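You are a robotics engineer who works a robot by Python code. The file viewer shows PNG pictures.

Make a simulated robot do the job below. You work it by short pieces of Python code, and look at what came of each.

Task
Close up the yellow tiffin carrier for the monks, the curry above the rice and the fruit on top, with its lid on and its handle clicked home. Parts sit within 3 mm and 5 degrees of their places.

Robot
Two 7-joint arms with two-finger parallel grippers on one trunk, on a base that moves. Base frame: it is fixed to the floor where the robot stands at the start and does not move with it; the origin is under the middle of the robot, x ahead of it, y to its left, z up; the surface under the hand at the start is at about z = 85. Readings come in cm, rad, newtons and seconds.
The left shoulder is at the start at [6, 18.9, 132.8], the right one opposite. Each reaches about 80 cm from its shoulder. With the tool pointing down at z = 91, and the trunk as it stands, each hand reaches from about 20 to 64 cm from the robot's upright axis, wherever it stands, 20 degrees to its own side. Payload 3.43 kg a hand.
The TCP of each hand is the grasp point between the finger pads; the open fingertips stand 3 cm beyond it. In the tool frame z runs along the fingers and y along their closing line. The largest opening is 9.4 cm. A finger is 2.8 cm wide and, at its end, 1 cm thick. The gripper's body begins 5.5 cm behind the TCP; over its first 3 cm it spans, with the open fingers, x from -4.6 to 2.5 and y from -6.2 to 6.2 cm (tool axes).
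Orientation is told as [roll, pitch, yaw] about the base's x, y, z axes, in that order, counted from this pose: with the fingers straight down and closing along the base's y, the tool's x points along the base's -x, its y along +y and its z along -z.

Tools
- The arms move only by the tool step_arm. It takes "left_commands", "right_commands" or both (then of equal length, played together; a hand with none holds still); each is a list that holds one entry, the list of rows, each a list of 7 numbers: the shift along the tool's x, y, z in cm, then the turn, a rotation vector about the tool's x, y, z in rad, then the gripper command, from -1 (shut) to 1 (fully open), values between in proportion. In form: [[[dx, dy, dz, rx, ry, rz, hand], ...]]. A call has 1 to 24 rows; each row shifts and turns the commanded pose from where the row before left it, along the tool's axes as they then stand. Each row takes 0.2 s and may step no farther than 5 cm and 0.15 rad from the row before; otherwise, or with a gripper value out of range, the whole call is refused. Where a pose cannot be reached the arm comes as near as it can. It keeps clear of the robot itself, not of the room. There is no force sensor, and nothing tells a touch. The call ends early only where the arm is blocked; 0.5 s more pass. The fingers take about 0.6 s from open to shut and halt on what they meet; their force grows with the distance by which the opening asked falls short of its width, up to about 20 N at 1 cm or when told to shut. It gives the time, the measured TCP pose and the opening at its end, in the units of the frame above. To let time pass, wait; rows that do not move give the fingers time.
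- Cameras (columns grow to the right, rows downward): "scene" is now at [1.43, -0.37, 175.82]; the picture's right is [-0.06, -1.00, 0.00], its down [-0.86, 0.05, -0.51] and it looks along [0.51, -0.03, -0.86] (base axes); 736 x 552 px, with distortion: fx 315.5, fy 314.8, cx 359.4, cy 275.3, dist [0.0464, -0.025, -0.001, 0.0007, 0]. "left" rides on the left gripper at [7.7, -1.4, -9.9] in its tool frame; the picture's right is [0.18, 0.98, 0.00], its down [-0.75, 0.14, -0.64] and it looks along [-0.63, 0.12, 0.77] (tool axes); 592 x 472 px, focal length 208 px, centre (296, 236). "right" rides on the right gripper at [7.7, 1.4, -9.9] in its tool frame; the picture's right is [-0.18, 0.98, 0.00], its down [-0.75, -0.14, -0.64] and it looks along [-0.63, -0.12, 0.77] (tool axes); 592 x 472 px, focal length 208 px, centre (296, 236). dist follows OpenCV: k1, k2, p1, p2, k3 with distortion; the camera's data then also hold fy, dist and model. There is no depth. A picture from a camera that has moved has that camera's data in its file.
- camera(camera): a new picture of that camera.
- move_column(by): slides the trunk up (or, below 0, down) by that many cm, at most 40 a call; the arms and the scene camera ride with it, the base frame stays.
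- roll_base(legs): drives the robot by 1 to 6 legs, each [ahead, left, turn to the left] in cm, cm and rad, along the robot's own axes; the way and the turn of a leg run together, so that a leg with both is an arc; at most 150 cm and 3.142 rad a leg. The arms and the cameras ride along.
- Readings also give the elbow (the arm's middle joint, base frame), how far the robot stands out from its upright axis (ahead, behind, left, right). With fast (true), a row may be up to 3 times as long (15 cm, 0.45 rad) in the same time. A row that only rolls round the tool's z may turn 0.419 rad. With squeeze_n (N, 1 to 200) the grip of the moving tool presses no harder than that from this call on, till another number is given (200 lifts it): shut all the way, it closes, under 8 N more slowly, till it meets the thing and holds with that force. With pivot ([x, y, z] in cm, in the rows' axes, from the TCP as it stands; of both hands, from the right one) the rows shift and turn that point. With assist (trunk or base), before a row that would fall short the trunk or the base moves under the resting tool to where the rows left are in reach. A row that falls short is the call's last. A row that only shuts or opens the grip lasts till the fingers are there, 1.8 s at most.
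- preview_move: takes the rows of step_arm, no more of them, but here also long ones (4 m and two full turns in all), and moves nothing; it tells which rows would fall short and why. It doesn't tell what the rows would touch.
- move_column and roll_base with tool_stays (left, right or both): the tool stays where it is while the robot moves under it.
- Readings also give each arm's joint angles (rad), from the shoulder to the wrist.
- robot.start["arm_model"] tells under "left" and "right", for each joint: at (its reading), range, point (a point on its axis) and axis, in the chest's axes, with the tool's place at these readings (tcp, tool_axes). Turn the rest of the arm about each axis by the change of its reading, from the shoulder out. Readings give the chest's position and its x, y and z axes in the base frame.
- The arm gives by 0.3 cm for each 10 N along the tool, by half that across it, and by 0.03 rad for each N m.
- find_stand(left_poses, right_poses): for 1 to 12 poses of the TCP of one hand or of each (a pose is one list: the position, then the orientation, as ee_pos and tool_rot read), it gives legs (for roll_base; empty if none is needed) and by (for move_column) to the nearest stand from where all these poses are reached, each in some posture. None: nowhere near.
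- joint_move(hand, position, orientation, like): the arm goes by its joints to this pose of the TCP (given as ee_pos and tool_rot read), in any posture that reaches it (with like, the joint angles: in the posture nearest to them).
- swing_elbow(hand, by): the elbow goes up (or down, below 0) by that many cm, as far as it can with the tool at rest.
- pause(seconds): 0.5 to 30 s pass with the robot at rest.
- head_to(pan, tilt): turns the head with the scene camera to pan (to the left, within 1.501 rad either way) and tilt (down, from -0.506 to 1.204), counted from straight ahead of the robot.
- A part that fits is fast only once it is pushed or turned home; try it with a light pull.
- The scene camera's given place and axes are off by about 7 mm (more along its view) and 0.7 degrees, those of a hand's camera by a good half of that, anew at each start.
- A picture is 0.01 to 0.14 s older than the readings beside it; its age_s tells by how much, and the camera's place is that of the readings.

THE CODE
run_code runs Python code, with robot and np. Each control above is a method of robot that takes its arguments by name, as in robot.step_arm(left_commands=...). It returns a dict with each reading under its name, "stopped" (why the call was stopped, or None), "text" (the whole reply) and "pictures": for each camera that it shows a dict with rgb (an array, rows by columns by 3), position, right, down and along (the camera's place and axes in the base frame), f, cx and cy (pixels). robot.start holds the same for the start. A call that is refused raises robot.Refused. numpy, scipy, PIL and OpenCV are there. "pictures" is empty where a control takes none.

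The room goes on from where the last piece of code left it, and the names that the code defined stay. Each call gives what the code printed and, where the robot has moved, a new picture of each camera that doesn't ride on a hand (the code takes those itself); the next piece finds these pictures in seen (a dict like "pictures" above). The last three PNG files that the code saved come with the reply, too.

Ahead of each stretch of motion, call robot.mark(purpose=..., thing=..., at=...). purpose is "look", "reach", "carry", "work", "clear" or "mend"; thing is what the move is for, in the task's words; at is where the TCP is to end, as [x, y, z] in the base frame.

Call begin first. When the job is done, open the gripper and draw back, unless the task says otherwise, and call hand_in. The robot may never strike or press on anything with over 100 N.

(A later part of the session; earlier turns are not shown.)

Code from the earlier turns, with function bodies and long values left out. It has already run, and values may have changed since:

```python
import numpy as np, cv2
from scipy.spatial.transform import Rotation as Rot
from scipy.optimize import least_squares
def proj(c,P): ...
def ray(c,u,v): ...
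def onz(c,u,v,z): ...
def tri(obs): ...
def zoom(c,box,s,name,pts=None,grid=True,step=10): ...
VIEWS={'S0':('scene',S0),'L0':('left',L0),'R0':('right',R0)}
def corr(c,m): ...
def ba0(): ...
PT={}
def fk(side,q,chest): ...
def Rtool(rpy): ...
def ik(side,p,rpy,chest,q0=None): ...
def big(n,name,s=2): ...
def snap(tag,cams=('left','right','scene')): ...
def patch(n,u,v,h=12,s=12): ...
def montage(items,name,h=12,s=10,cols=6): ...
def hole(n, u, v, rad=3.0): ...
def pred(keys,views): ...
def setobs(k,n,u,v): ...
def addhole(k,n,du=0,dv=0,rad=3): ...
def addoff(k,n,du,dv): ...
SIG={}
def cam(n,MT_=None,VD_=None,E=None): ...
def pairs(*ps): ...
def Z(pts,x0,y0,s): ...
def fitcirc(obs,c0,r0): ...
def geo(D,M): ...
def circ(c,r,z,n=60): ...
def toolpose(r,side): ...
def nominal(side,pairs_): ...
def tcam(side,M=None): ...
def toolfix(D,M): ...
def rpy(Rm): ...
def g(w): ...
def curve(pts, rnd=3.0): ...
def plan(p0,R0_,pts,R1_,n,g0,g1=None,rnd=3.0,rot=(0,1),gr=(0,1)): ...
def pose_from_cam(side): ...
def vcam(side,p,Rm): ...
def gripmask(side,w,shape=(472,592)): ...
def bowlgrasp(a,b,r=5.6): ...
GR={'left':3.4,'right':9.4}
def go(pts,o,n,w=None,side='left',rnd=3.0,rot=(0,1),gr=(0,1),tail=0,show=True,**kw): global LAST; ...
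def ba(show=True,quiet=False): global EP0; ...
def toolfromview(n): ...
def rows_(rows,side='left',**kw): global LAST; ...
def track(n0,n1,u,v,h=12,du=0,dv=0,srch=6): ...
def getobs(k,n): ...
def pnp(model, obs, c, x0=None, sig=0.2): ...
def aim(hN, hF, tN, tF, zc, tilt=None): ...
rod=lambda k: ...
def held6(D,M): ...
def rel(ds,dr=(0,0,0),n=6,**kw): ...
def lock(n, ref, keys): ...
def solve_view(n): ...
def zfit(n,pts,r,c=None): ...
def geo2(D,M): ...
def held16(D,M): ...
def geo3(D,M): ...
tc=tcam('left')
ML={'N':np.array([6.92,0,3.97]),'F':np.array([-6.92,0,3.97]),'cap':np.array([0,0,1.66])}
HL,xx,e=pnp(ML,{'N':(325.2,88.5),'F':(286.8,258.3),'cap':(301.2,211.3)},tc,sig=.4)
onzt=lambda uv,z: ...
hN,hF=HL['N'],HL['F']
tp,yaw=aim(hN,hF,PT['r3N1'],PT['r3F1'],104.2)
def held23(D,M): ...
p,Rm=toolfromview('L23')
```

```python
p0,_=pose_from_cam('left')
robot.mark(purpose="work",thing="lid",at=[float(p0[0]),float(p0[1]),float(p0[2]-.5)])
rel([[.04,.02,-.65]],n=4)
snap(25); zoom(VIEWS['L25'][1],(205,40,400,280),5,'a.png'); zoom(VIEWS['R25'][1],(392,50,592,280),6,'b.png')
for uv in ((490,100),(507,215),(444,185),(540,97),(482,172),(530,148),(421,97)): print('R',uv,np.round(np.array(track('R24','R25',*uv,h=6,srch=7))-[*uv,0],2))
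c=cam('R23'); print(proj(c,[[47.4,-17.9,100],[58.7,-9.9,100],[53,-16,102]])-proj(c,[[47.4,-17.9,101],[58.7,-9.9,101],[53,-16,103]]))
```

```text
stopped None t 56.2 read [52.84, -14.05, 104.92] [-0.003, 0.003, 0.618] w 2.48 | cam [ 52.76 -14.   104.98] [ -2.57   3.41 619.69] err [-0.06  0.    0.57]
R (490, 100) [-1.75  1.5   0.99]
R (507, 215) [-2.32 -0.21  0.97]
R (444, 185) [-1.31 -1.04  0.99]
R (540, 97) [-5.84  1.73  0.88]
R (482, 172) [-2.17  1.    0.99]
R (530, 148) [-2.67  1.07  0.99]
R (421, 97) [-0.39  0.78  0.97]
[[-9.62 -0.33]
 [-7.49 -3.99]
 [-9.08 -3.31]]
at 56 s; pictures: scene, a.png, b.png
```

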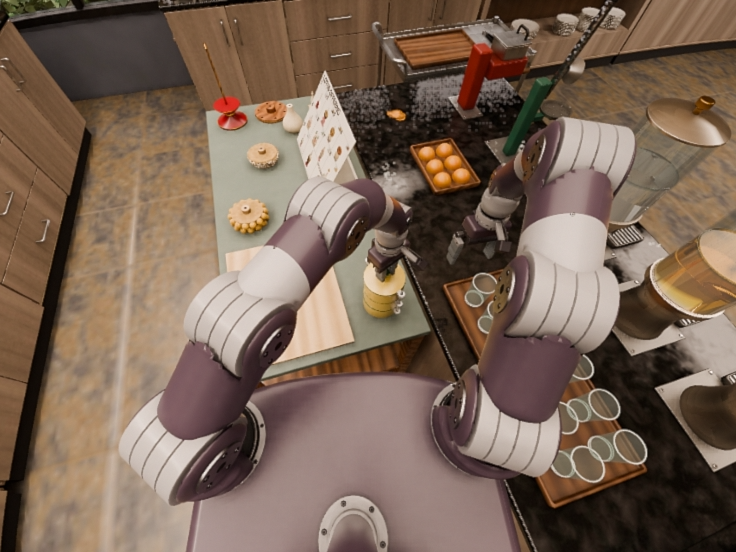

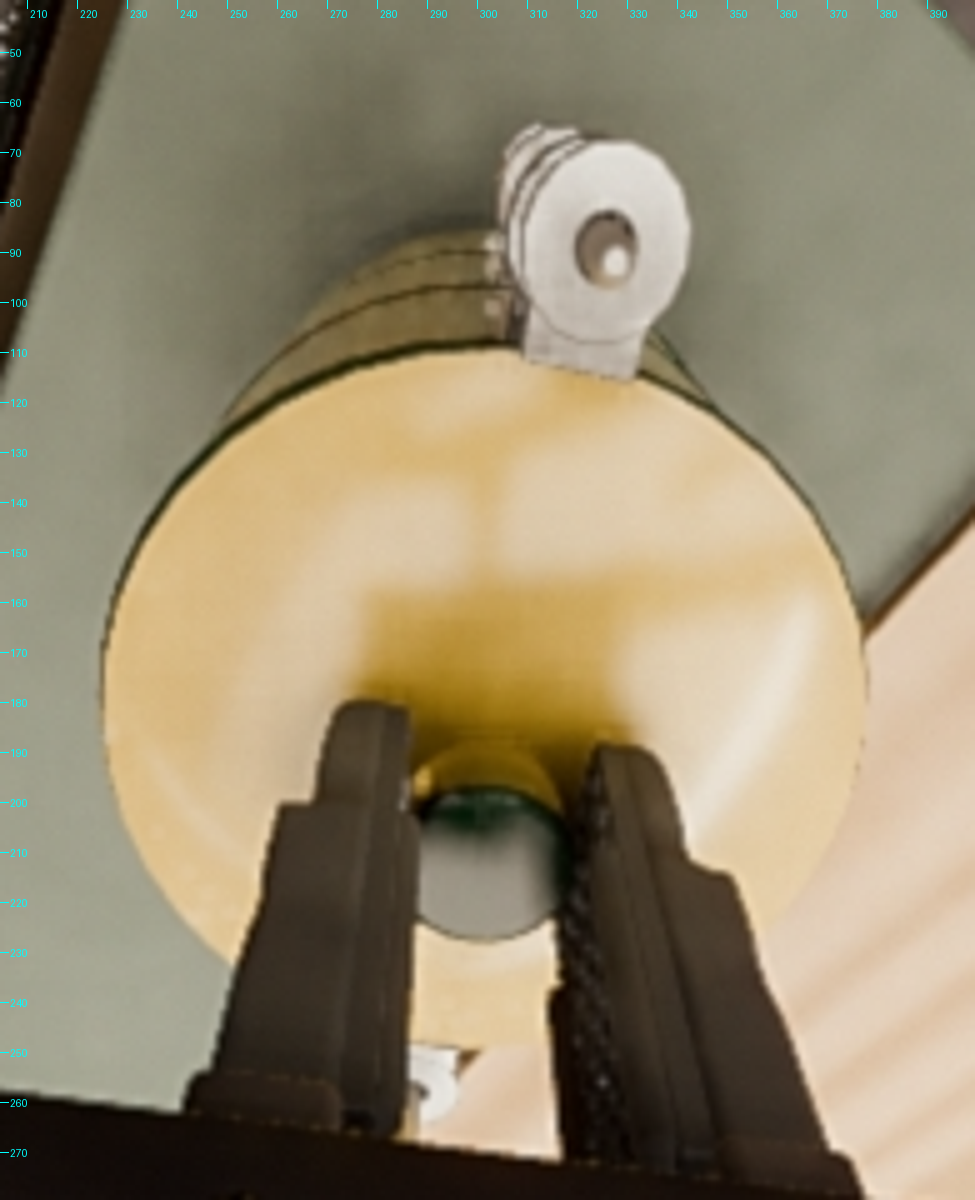

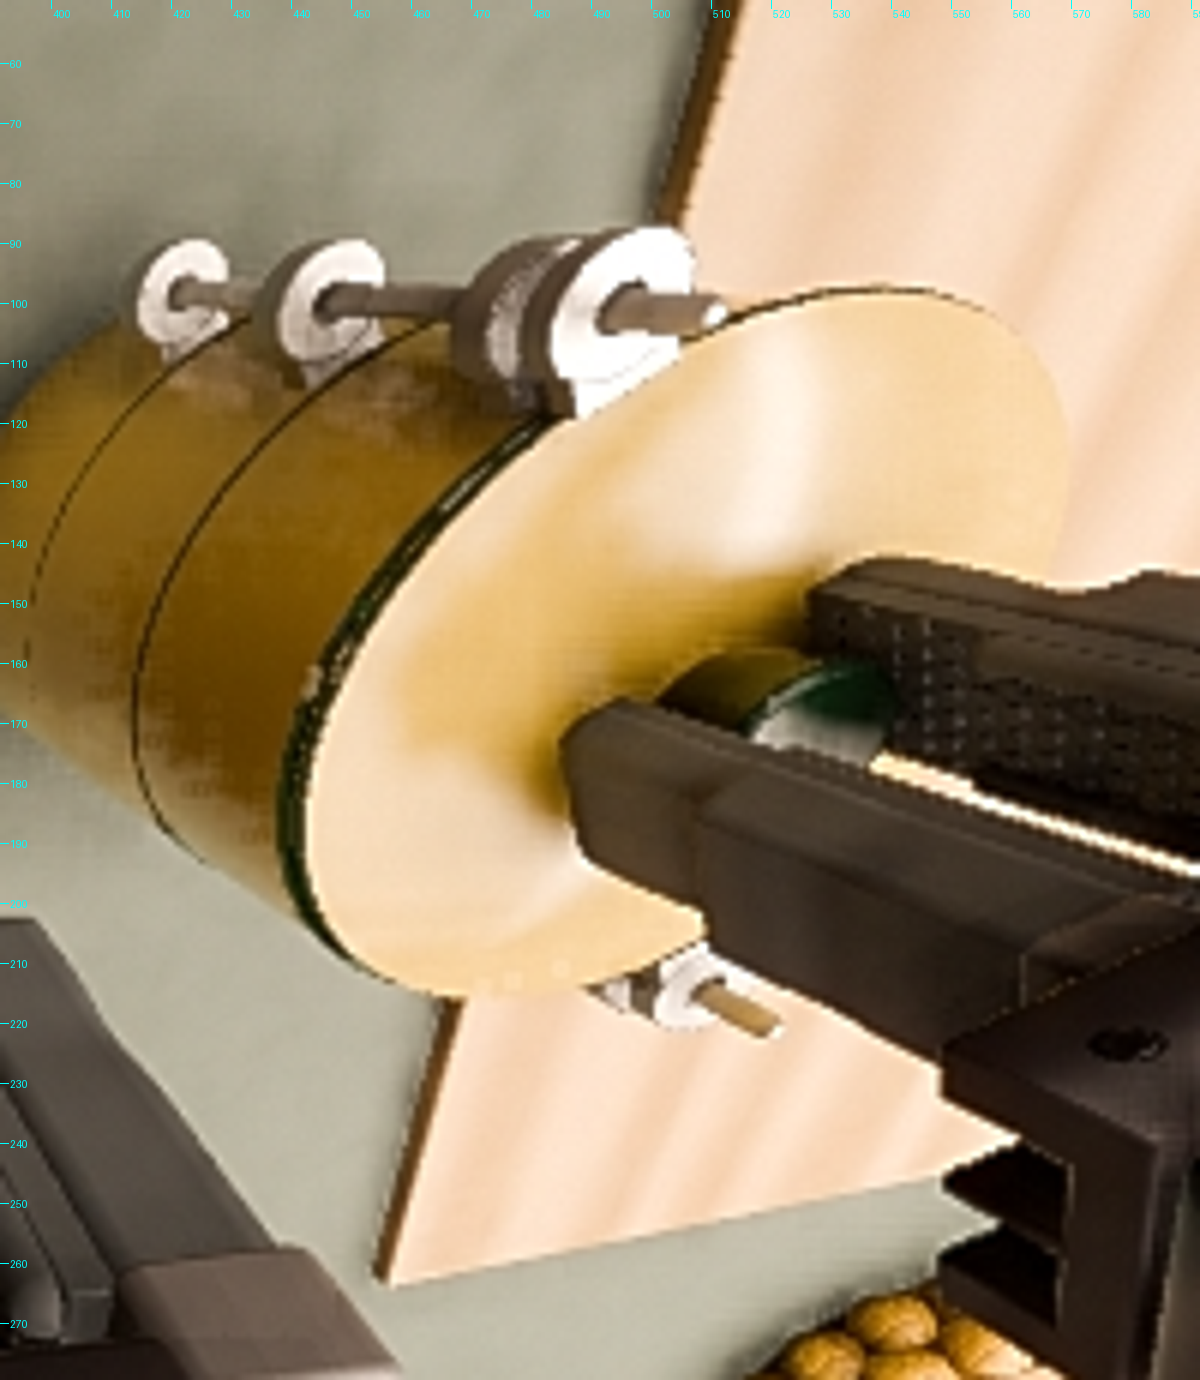

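```python
hc=(PT['hanN']+PT['hanF'])/2; d=PT['hanF']-PT['hanN']; hyaw=np.arctan2(d[1],d[0]); he=np.array([np.cos(hyaw),np.sin(hyaw),0]); hn=np.array([-he[1],he[0],0])
edges=[('L2',Z([(876,105),(842,352),(965,82),(897,358)],0,0,2)),('R0',Z([(942,285),(890,580),(1057,258),(985,578)],355,55,6)),('L3',Z([(987,92),(906,408),(1135,52),(986,415)],0,0,2)),('L0',Z([(832,285),(853,578),(904,277),(915,578)],165,95,7))]
def rr(x):
    o=[]; a=hc+hn*x[0]; a=np.array([a[0],a[1],x[1]]); e=he+hn*x[3]
    for n,pts in edges:
        c=cam(n)
        for u,v in pts:
            w=np.cross(ray(c,u,v),e); w/=np.linalg.norm(w); o.append(abs(w@(c['position']-a))-x[2])
    return o
s=least_squares(rr,[0,93,1,0]); print('grip lateral,z,r,yaw',s.x,np.round(s.fun,2),hc,hyaw)
zoom(VIEWS['L13'][1],(400,170,592,290),7,'a.png'); zoom(VIEWS['L3'][1],(400,170,500,250),12,'b.png')
```

```text
grip lateral,z,r,yaw [-0.03 92.08  0.94  0.  ] [ 0.05  0.01  0.04 -0.03  0.03 -0.06 -0.01  0.07  0.06  0.03  0.01  0.02 -0.08 -0.04 -0.   -0.09] [45.15 22.4  87.92] 0.22324944678460654
at 56 s; pictures: a.png, b.png
```

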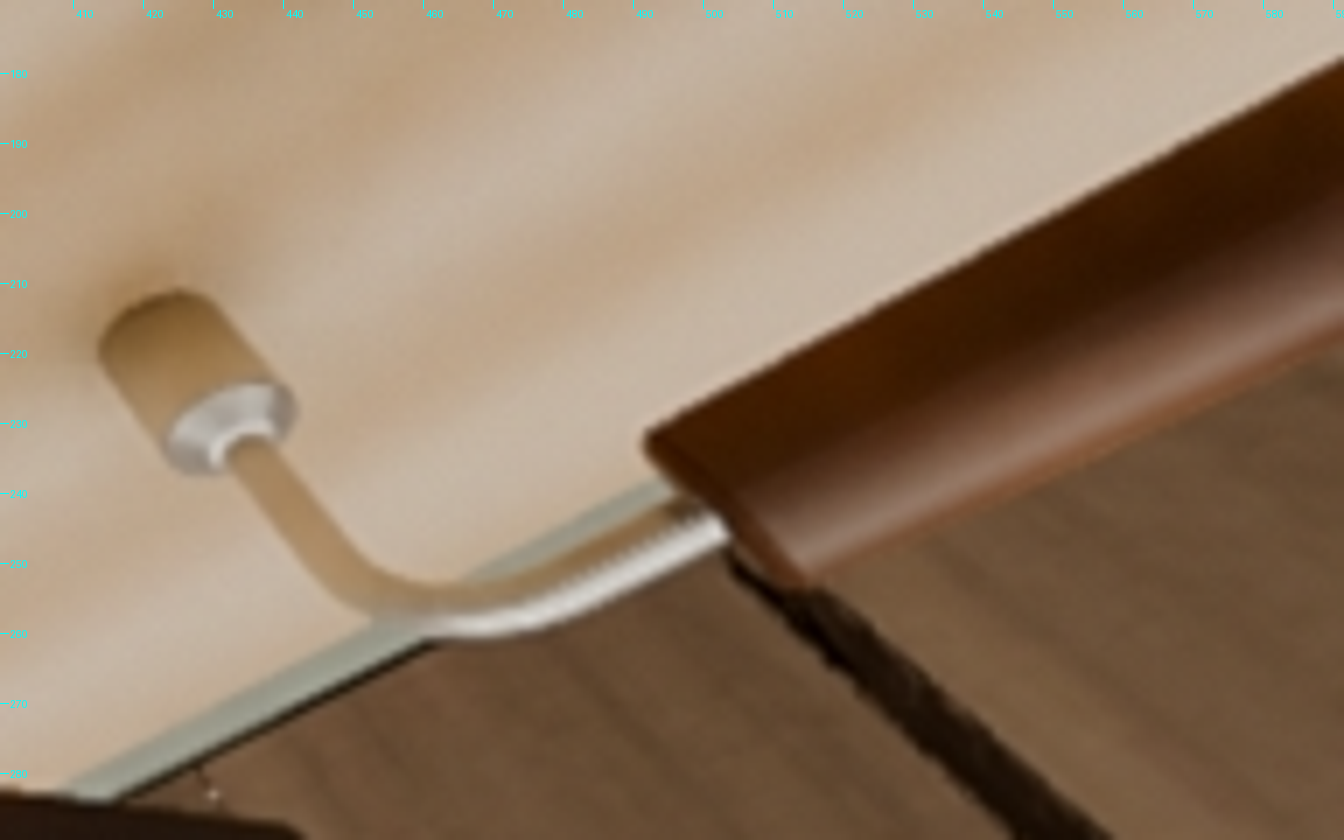

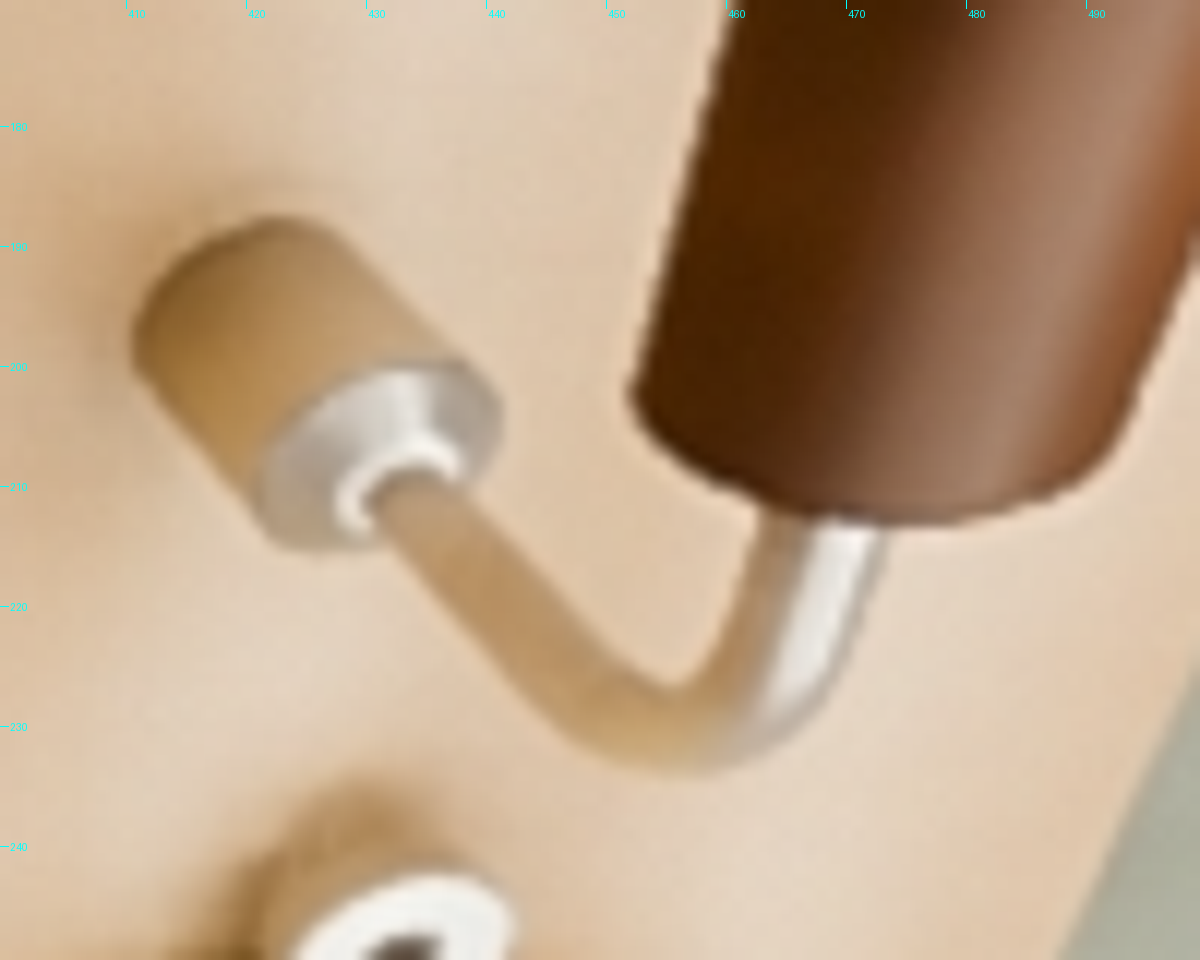

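```python
p0,_=pose_from_cam('left')
robot.mark(purpose="clear",thing="lid",at=[float(p0[0]),float(p0[1]),float(p0[2]+3.5)])
rows_([[0,0,-.45,0,0,0,-1],[0,0,0,0,0,0,g(3.2)],[0,0,0,0,0,0,g(4.4)],[0,0,-.4,0,0,0,g(4.4)],[0,0,-1.2,0,0,0,g(4.4)],[0,0,-1.3,0,0,0,g(4.4)],[0,0,-.7,0,0,0,g(4.4)]]); GR['left']=4.4
snap(26)
robot.mark(purpose="reach",thing="handle",at=[float(hc[0]),float(hc[1]),93.1])
go([np.array([hc[0]+1.5,hc[1]-7,107]),np.array([hc[0],hc[1],98.0])],[0,0,hyaw],14,rnd=9,rot=(.1,.9))
snap(27); big('L27','a.png'); zoom(VIEWS['R27'][1],(372,70,592,270),6,'b.png'); zoom(VIEWS['L26'][1],(205,40,400,280),5,'c.png')
```

```text
stopped None t 58.2 read [52.95, -13.95, 108.61] [-0.002, 0.003, 0.618] w 4.41 | cam [ 52.95 -13.98 108.58] [ -4.07   5.45 619.82]
stopped None t 62.0 read [45.26, 22.62, 98.1] [0.003, -0.006, 0.223] w 4.41 | cam [45.23 22.59 98.12] [  4.72  -5.25 224.24] err [0.08 0.19 0.12]
at 62 s; pictures: scene, a.png, b.png, c.png
```

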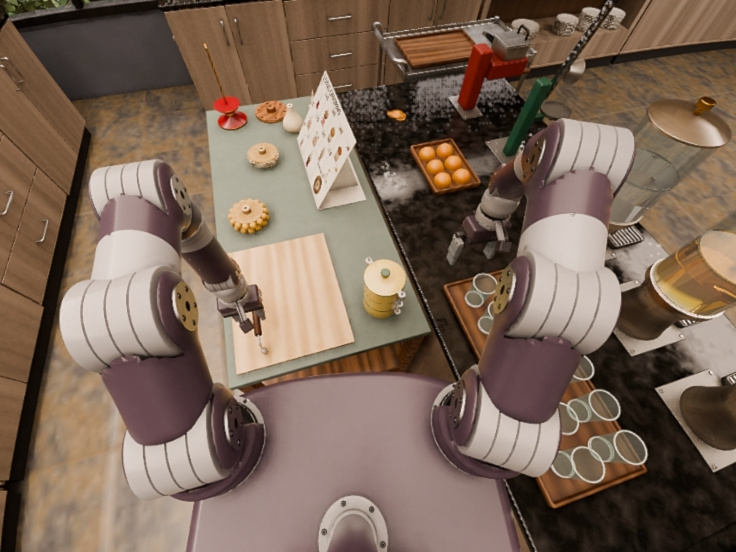

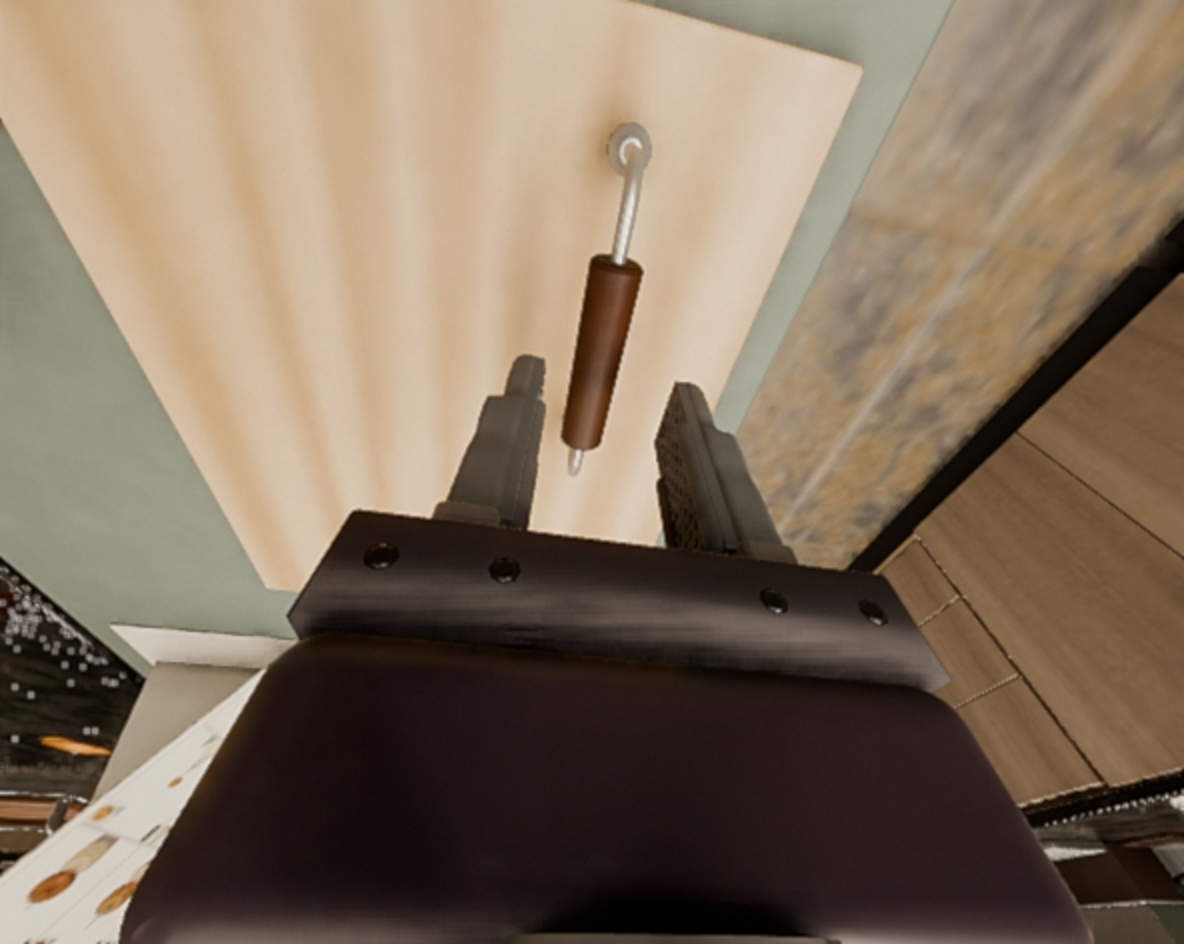

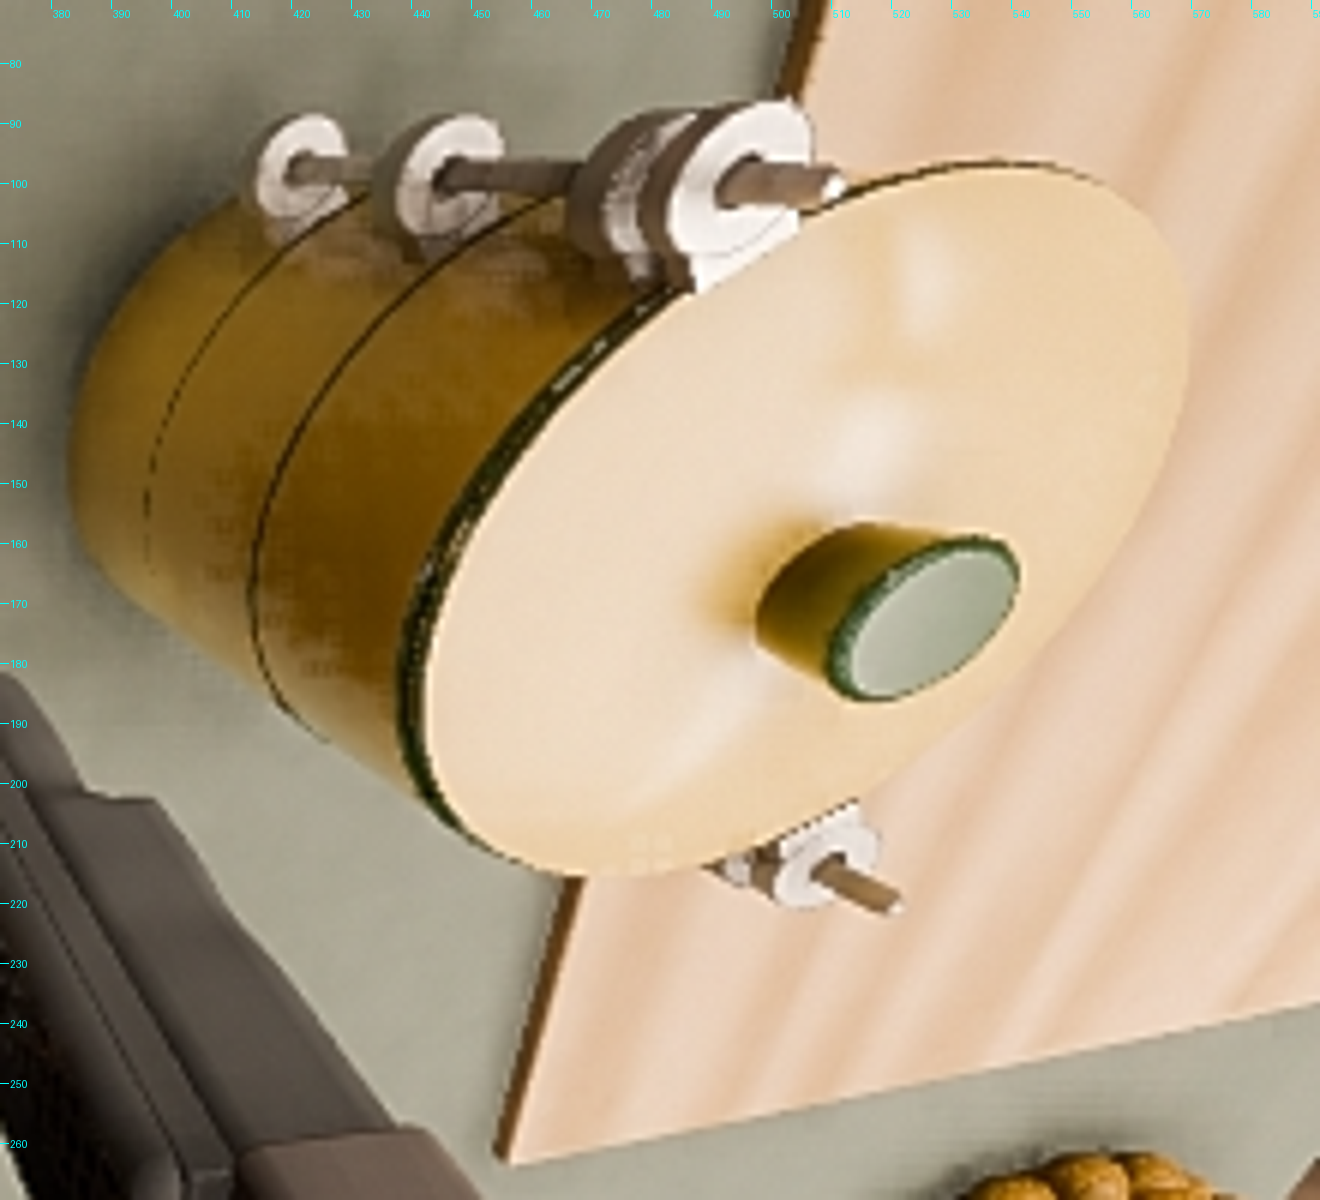

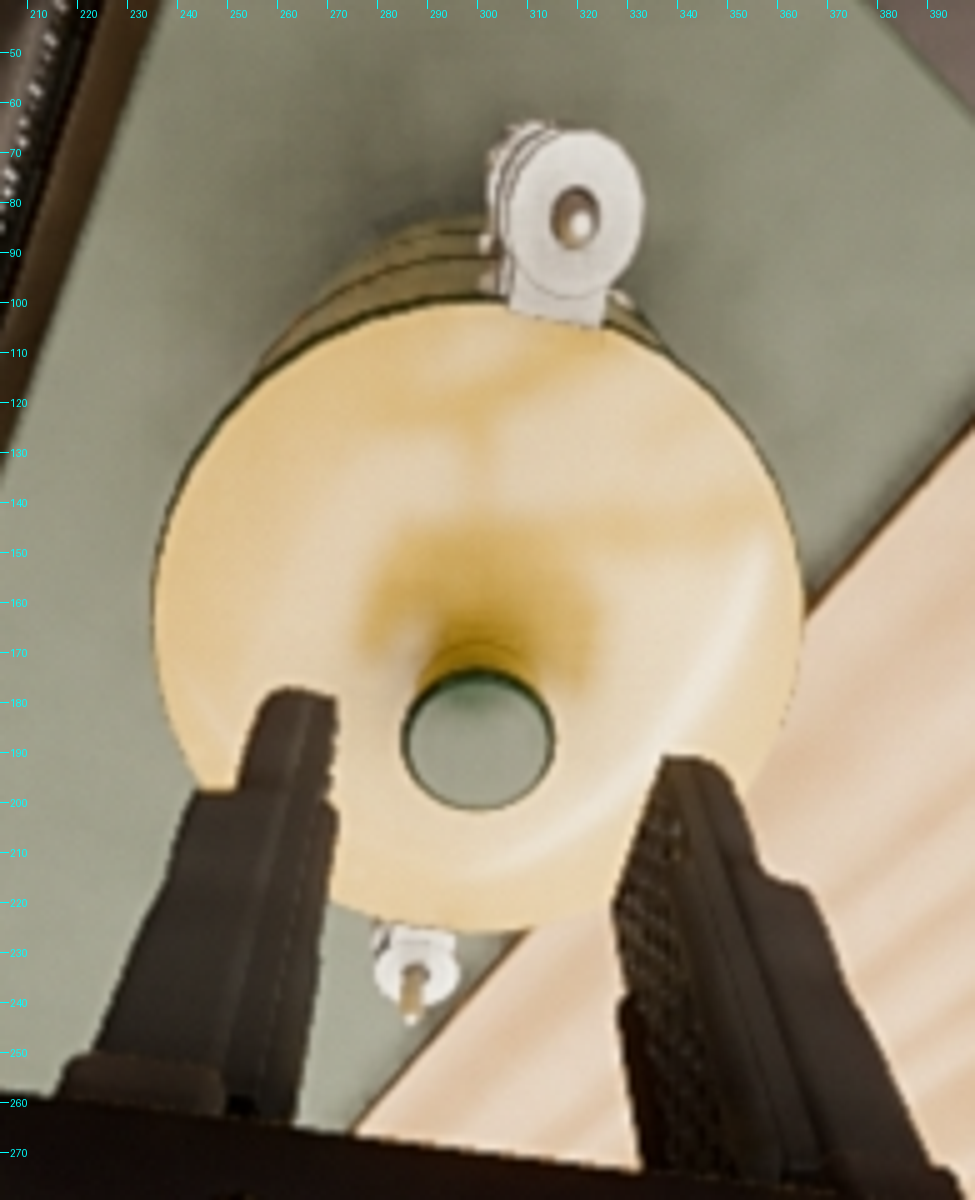

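```python
for a,b in(('r3N1','r4N1'),('r3F1','r4F1')): PT[b]=PT[a].copy()
PT['l4N']=PT['r3N1']-[0,0,1.5]; PT['l4F']=PT['r3F1']-[0,0,1.5]
montage(pred(['r4N1','r4F1','l4N','l4F','brdNR','hanN'],['L26'])+pred(['r4N1','r4F1','l4N','l4F','brdFR','brdNR'],['R27'])+pred(['hanN','brdNL','brdFR'],['L27']),'a.png',h=18,s=7,cols=6)
gp_=np.array([hc+he*t+hn*sg*.94+[0,0,92.08-hc[2]] for t in(-3.5,-2,0,2,3.5) for sg in(-1,0,1)])
zoom(VIEWS['L27'][1],(255,50,360,250),6,'b.png',proj(cam('L27'),np.vstack([gp_,PT['hanN'],PT['hanF']])))
```

```text
at 62 s; pictures: a.png, b.png
```

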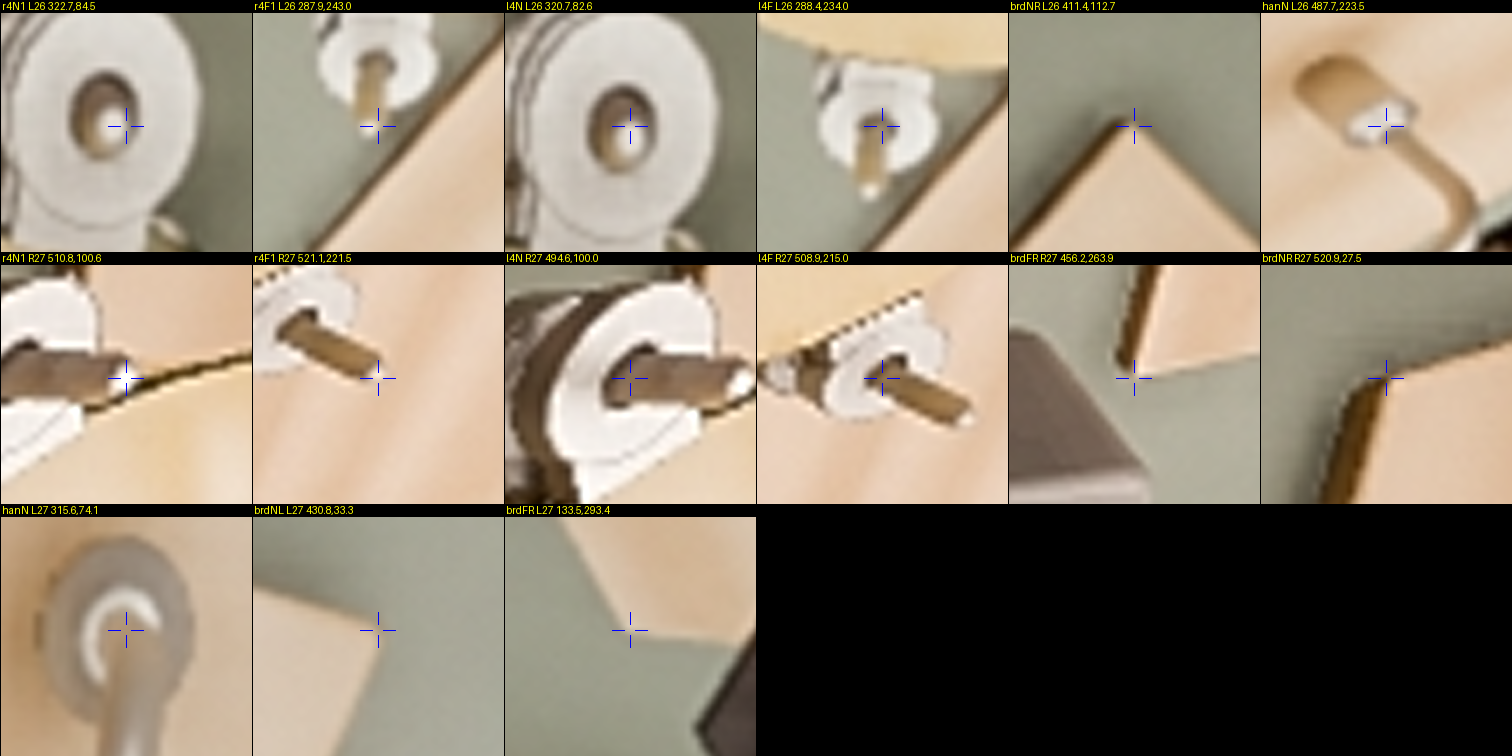

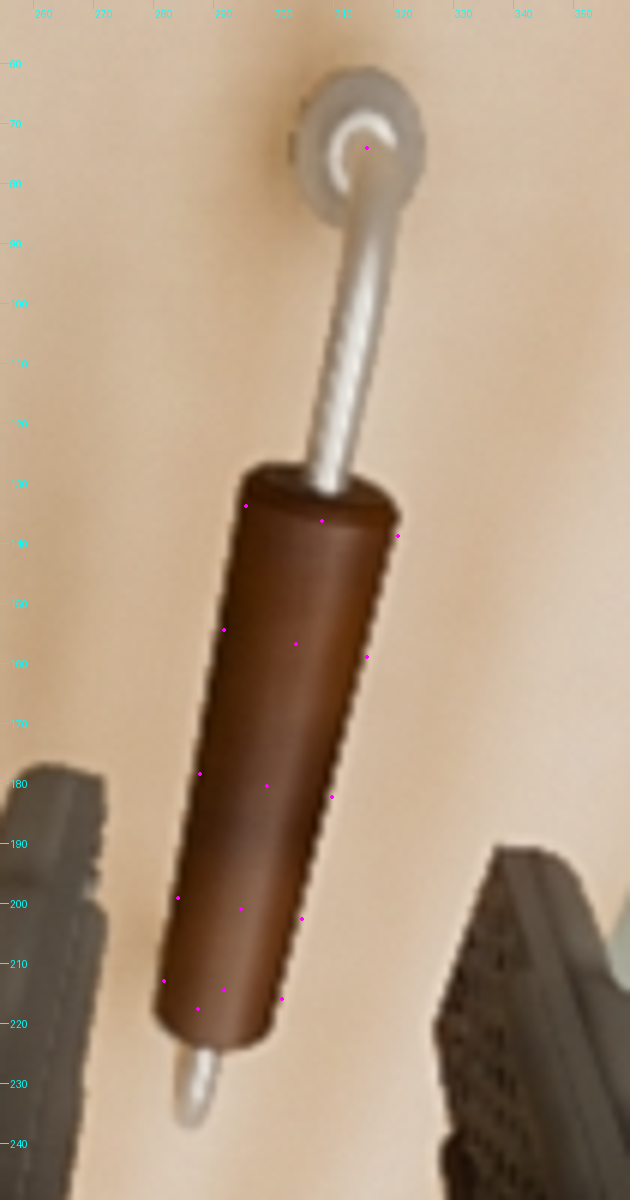

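```python
for k,n,du,dv in [('r4N1','L26',-2.1,-.2),('r4F1','L26',-1.3,.3),('l4N','L26',-1.1,.4),('l4F','L26',-.9,.2),('brdNR','L26',-.8,-.8),('hanN','L26',-.8,-.7),
 ('r4N1','R27',-.4,.1),('r4F1','R27',-.3,-.4),('l4N','R27',.2,-.4),('l4F','R27',.5,-.4),('brdFR','R27',.4,-.3),('brdNR','R27',.1,0),('hanN','L27',-.7,0),('brdNL','L27',.3,-.7),('brdFR','L27',-.8,.7)]: addoff(k,n,du,dv)
def geo4(D,M):
    L=np.linalg.norm(D['curF']-D['curN']); o=[]
    for a,b,sz in(('r4N1','r4F1',.03),('l4N','l4F',.2),('hanN','hanF',.05)):
        d=D[b]-D[a]; o+=[d[2]/sz,(np.linalg.norm(d[:2])-L)/.03]
    o+=[(D['r4N1'][2]-D['rodN1'][2])/.03]
    return np.array(o)
EXTRA=[geo,toolfix,held6,geo2,held16,geo3,held23,geo4]
ba(['r4N1','r4F1','l4N','l4F','hanN','hanF','brdNR','brdNL','brdFR'])
pairs(('r4N1','r4F1'),('l4N','l4F'),('hanN','hanF'))
hc=(PT['hanN']+PT['hanF'])/2; d=PT['hanF']-PT['hanN']; hyaw=np.arctan2(d[1],d[0]); he=np.array([np.cos(hyaw),np.sin(hyaw),0]); hn=np.array([-he[1],he[0],0])
edges.append(('L27',Z([(239,495),(154,1000),(401,520),(274,1020)],255,50,6)))
s=least_squares(rr,[0,93,1,0]); print('grip lateral,z,r,yaw',s.x,hc,hyaw)
p,Rm=toolfromview('L27'); print(p,rpy(Rm)*1000)
dlt=np.array([hc[0],hc[1],93.1])+hn*s.x[0]-p; print(dlt)
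dr=Rot.from_matrix(Rtool([0,0,hyaw+s.x[3]])@Rm.T).as_rotvec(); print(dr*1000)
rel([[dlt[0],dlt[1],-1.5],dlt],dr,n=6,w=3.2,rnd=1,rot=(0,.5),gr=(.3,1))
snap(28,('left','right'))
gp_=np.array([hc+he*t+hn*(sg*s.x[2]+s.x[0])+[0,0,s.x[1]-hc[2]] for t in(-3.5,-2,0,2,3.5) for sg in(-1,0,1)])
zoom(VIEWS['L28'][1],(245,50,370,290),5,'b.png',proj(cam('L28'),np.vstack([gp_,PT['hanN'],PT['hanF']])))
```

```text
left [-0.34  0.06 -0.2 ] [-0.51 -0.17 -0.06] sd [0.02 0.04 0.09] [0.08 0.06 0.05]
right [ 0.21 -0.48 -0.38] [0.21 0.01 0.09] sd [0.02 0.04 0.09] [0.06 0.05 0.05]
cost 96.8 dof 404
hanN [38.43 20.84 87.92] [0.05 0.07 0.11] S0(0.0,-0.8) L0(0.1,-0.1) R0(-0.8,-0.4) L6(0.1,0.1) L10(-0.3,0.1) L16(0.2,0.3) L19(-0.0,0.2) L23(-0.0,0.1) L26(0.2,0.5) L27(0.1,-0.2)
brdNR [40.19 -4.88 85.51] [0.05 0.05 0.13] S0(-0.1,-0.4) L0(-0.3,-0.9) R0(0.0,-0.2) L6(0.1,0.2) L10(-0.5,0.1) L16(-0.0,-0.0) L19(0.1,-0.1) L23(-0.4,0.2) L26(0.0,0.5) R27(-0.1,-0.4)
brdNL [32.7  28.06 85.89] [0.06 0.09 0.14] S0(-0.5,-0.1) L0(-0.9,0.1) R0(0.5,-0.4) L6(0.1,-0.2) L10(-0.3,0.2) L16(-0.0,-0.5) L23(-0.1,-0.0) L27(-0.1,0.1)
hanF [51.9  23.93 87.93] [0.06 0.07 0.11] L2(0.2,-0.0) R0(-0.5,0.4) L3(0.1,-0.3) L6(0.0,0.1) L12(-0.2,-0.2) L16(0.3,0.4)
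brdFR [80.93  4.45 85.84] [0.08 0.06 0.11] R6(0.3,0.5) S0(-0.1,0.1) R7(0.2,0.5) R11(0.1,0.6) R10(0.1,0.4) L12(0.4,-0.9) R16(0.2,0.5) R20(-0.3,0.1) L20(-0.0,-0.2) R23(0.0,0.3) R27(-0.2,0.0) L27(0.3,-0.3)
r4N1 [ 47.44 -17.93 102.47] [0.05 0.05 0.1 ] L26(-0.0,0.0) R27(-0.0,-0.1)
r4F1 [ 58.71  -9.93 102.46] [0.06 0.06 0.1 ] L26(0.0,-0.2) R27(0.1,0.2)
l4N [ 47.42 -17.87 100.93] [0.05 0.06 0.11] L26(0.0,-0.0) R27(0.0,0.0)
l4F [ 58.69  -9.88 100.98] [0.06 0.07 0.11] L26(0.1,0.1) R27(-0.1,0.1)
r4N1 [ 53.08 -13.93 102.47] 13.82 35.4 -0.0
l4N [ 53.05 -13.87 100.95] 13.81 35.3 0.05
hanN [45.16 22.39 87.93] 13.82 12.9 0.0
grip lateral,z,r,yaw [-0.03 92.08  0.95  0.  ] [45.16 22.39 87.93] 0.22542193007788539
[45.24 22.61 98.07] [  5.09  -4.9  224.3 ]
[-0.06 -0.25 -4.97]
[-6.06  3.64  1.13]
stopped None t 64.1 read [45.16, 22.29, 93.06] [0.003, 0.002, 0.223] w 3.17 | cam [45.05 22.22 93.13] [  4.14   3.58 222.12] err [-0.11 -0.12 -0.02]
at 64 s; pictures: scene, b.png
```

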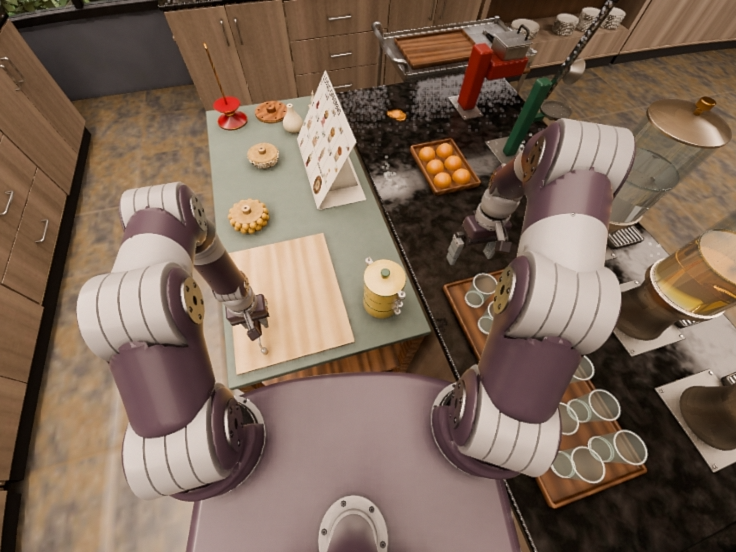

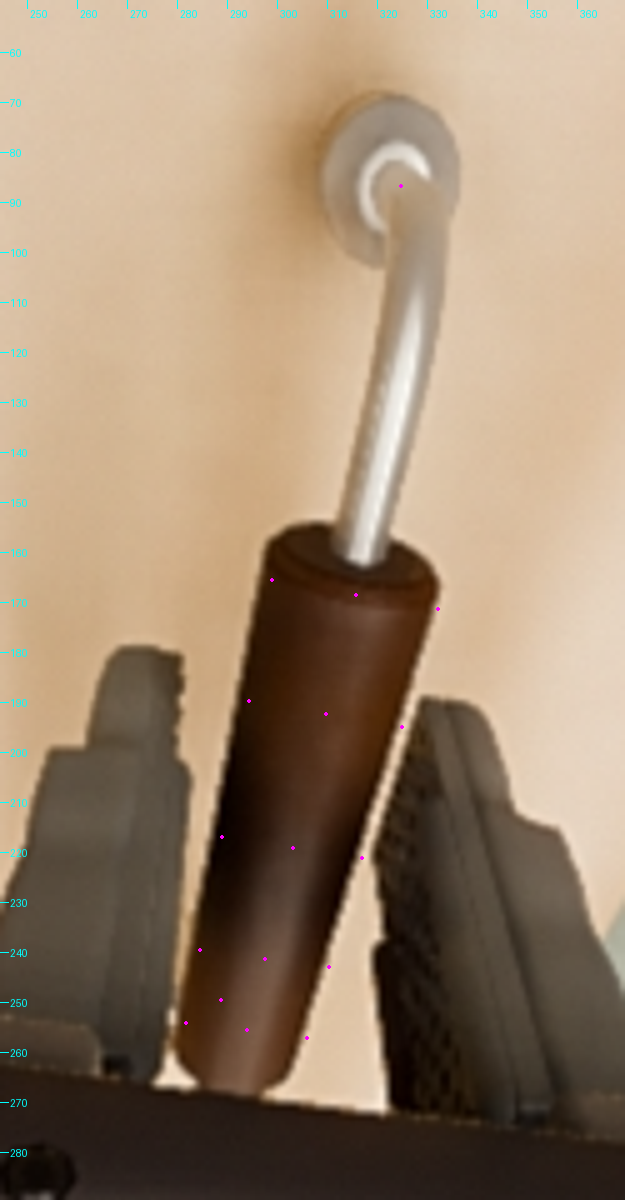

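```python
rows_([[0,.03,0,0,0,0,g(2.3)],[0,0,0,0,0,0,g(1.6)],[0,0,0,0,0,0,-1],[0,0,0,0,0,0,-1]]); GR['left']=0
robot.mark(purpose="carry",thing="handle",at=[53.08,-13.93,108.5])
rows_([[0,0,-d,0,0,0,-1] for d in (.3,.8,1.2,1.1,.6)])
snap(29)
zoom(VIEWS['L29'][1],(245,50,370,290),5,'b.png')
print(track('L28','L29',323,85,h=16),track('L28','L29',315,162,h=18))
print(onzt((322.8,85.5),5.15),onzt((315,163),1.0))
```

```text
stopped None t 65.5 read [45.03, 22.39, 93.02] [0.005, 0.004, 0.223] w 1.91 | cam [45.07 22.33 93.13] [  4.63   3.82 222.57]
stopped None t 66.9 read [45.21, 22.37, 97.16] [0.005, 0.004, 0.223] w 1.91 | cam [45.07 22.35 97.09] [  3.09   6.57 224.47]
(np.float32(323.9117), np.float32(85.16084), 0.7784162759780884) (np.float32(315.57693), np.float32(161.57707), 0.9903420209884644)
[ 6.8  -0.05  5.15] [ 3.66 -0.03  1.  ]
at 67 s; pictures: scene, b.png
```

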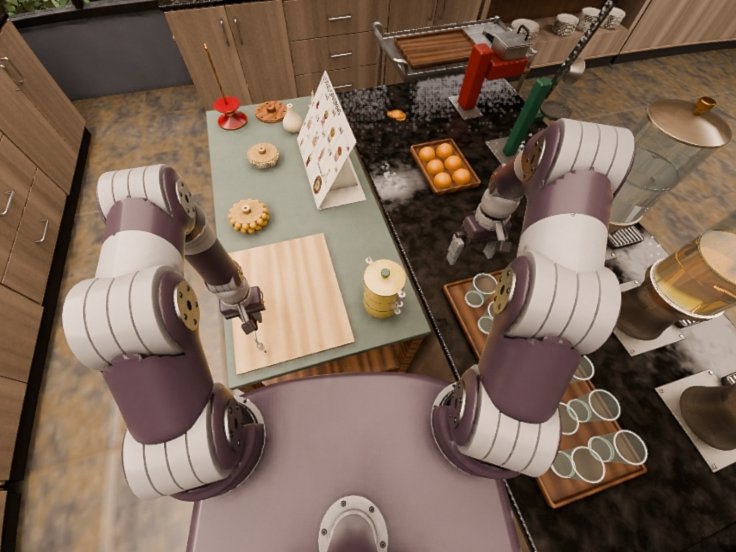

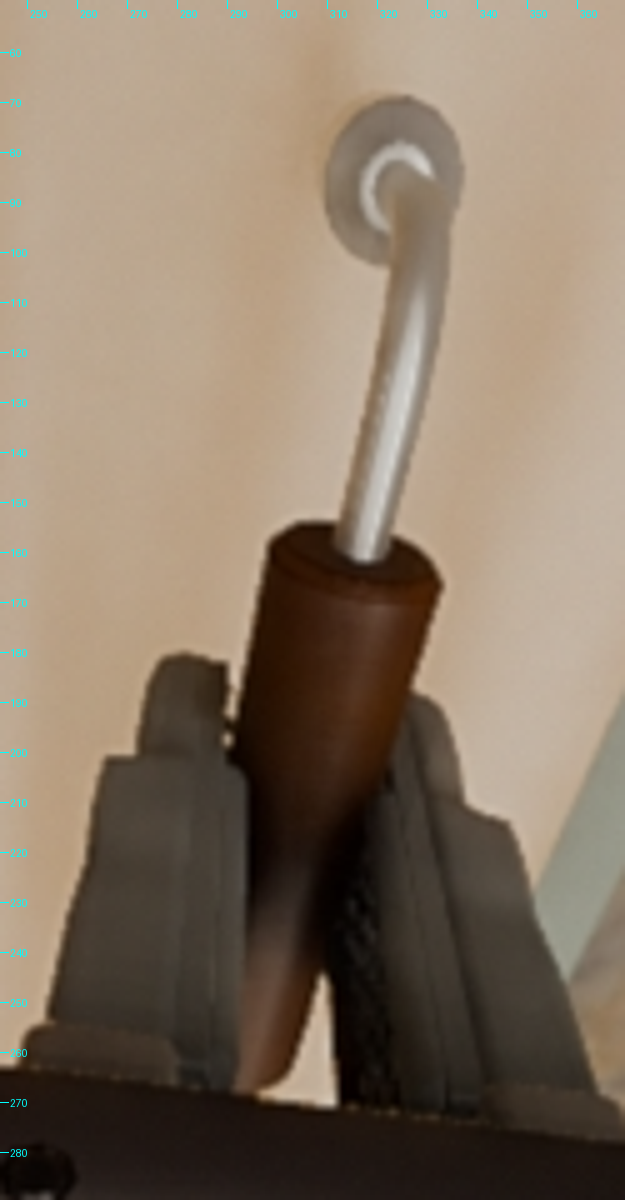

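```python
hN=onzt((323.4,85.5),5.17); hF=np.array([hN[0]-13.82,0,5.11]); print(hN)
tp,yaw=aim(hN,hF,PT['r4N1'],PT['r4F1'],105.7); print(tp,yaw)
go([np.array([46.5,15,113.2]),np.array([tp[0],tp[1],113.2]),tp],[0,.003,yaw],20,rnd=10,rot=(.1,.85))
snap(30); zoom(VIEWS['R30'][1],(412,50,592,280),6,'b.png')
p,Rm=pose_from_cam('left'); PT['h30N']=p+Rm@hN; PT['h30F']=p+Rm@hF
zoom(VIEWS['L30'][1],(225,40,380,280),5,'a.png')
montage(pred(['l4N','h30N','brdNR','brdNL'],['L30'])+pred(['l4N','r4N1','h30N','h30F','r4F1','l4F','brdFR','brdNR'],['R30']),'c.png',h=20,s=8,cols=4)
```

```text
[ 6.8  -0.01  5.17]
[ 52.99 -13.99 110.84] 0.6172562222767707
stopped None t 71.9 read [52.75, -14.17, 110.84] [-0.003, -0.002, 0.609] w 1.91 | cam [ 52.94 -14.17 110.9 ] [ -3.6   -1.38 608.71] err [-0.05 -0.18  0.06]
at 72 s; pictures: scene, b.png, a.png, c.png
```

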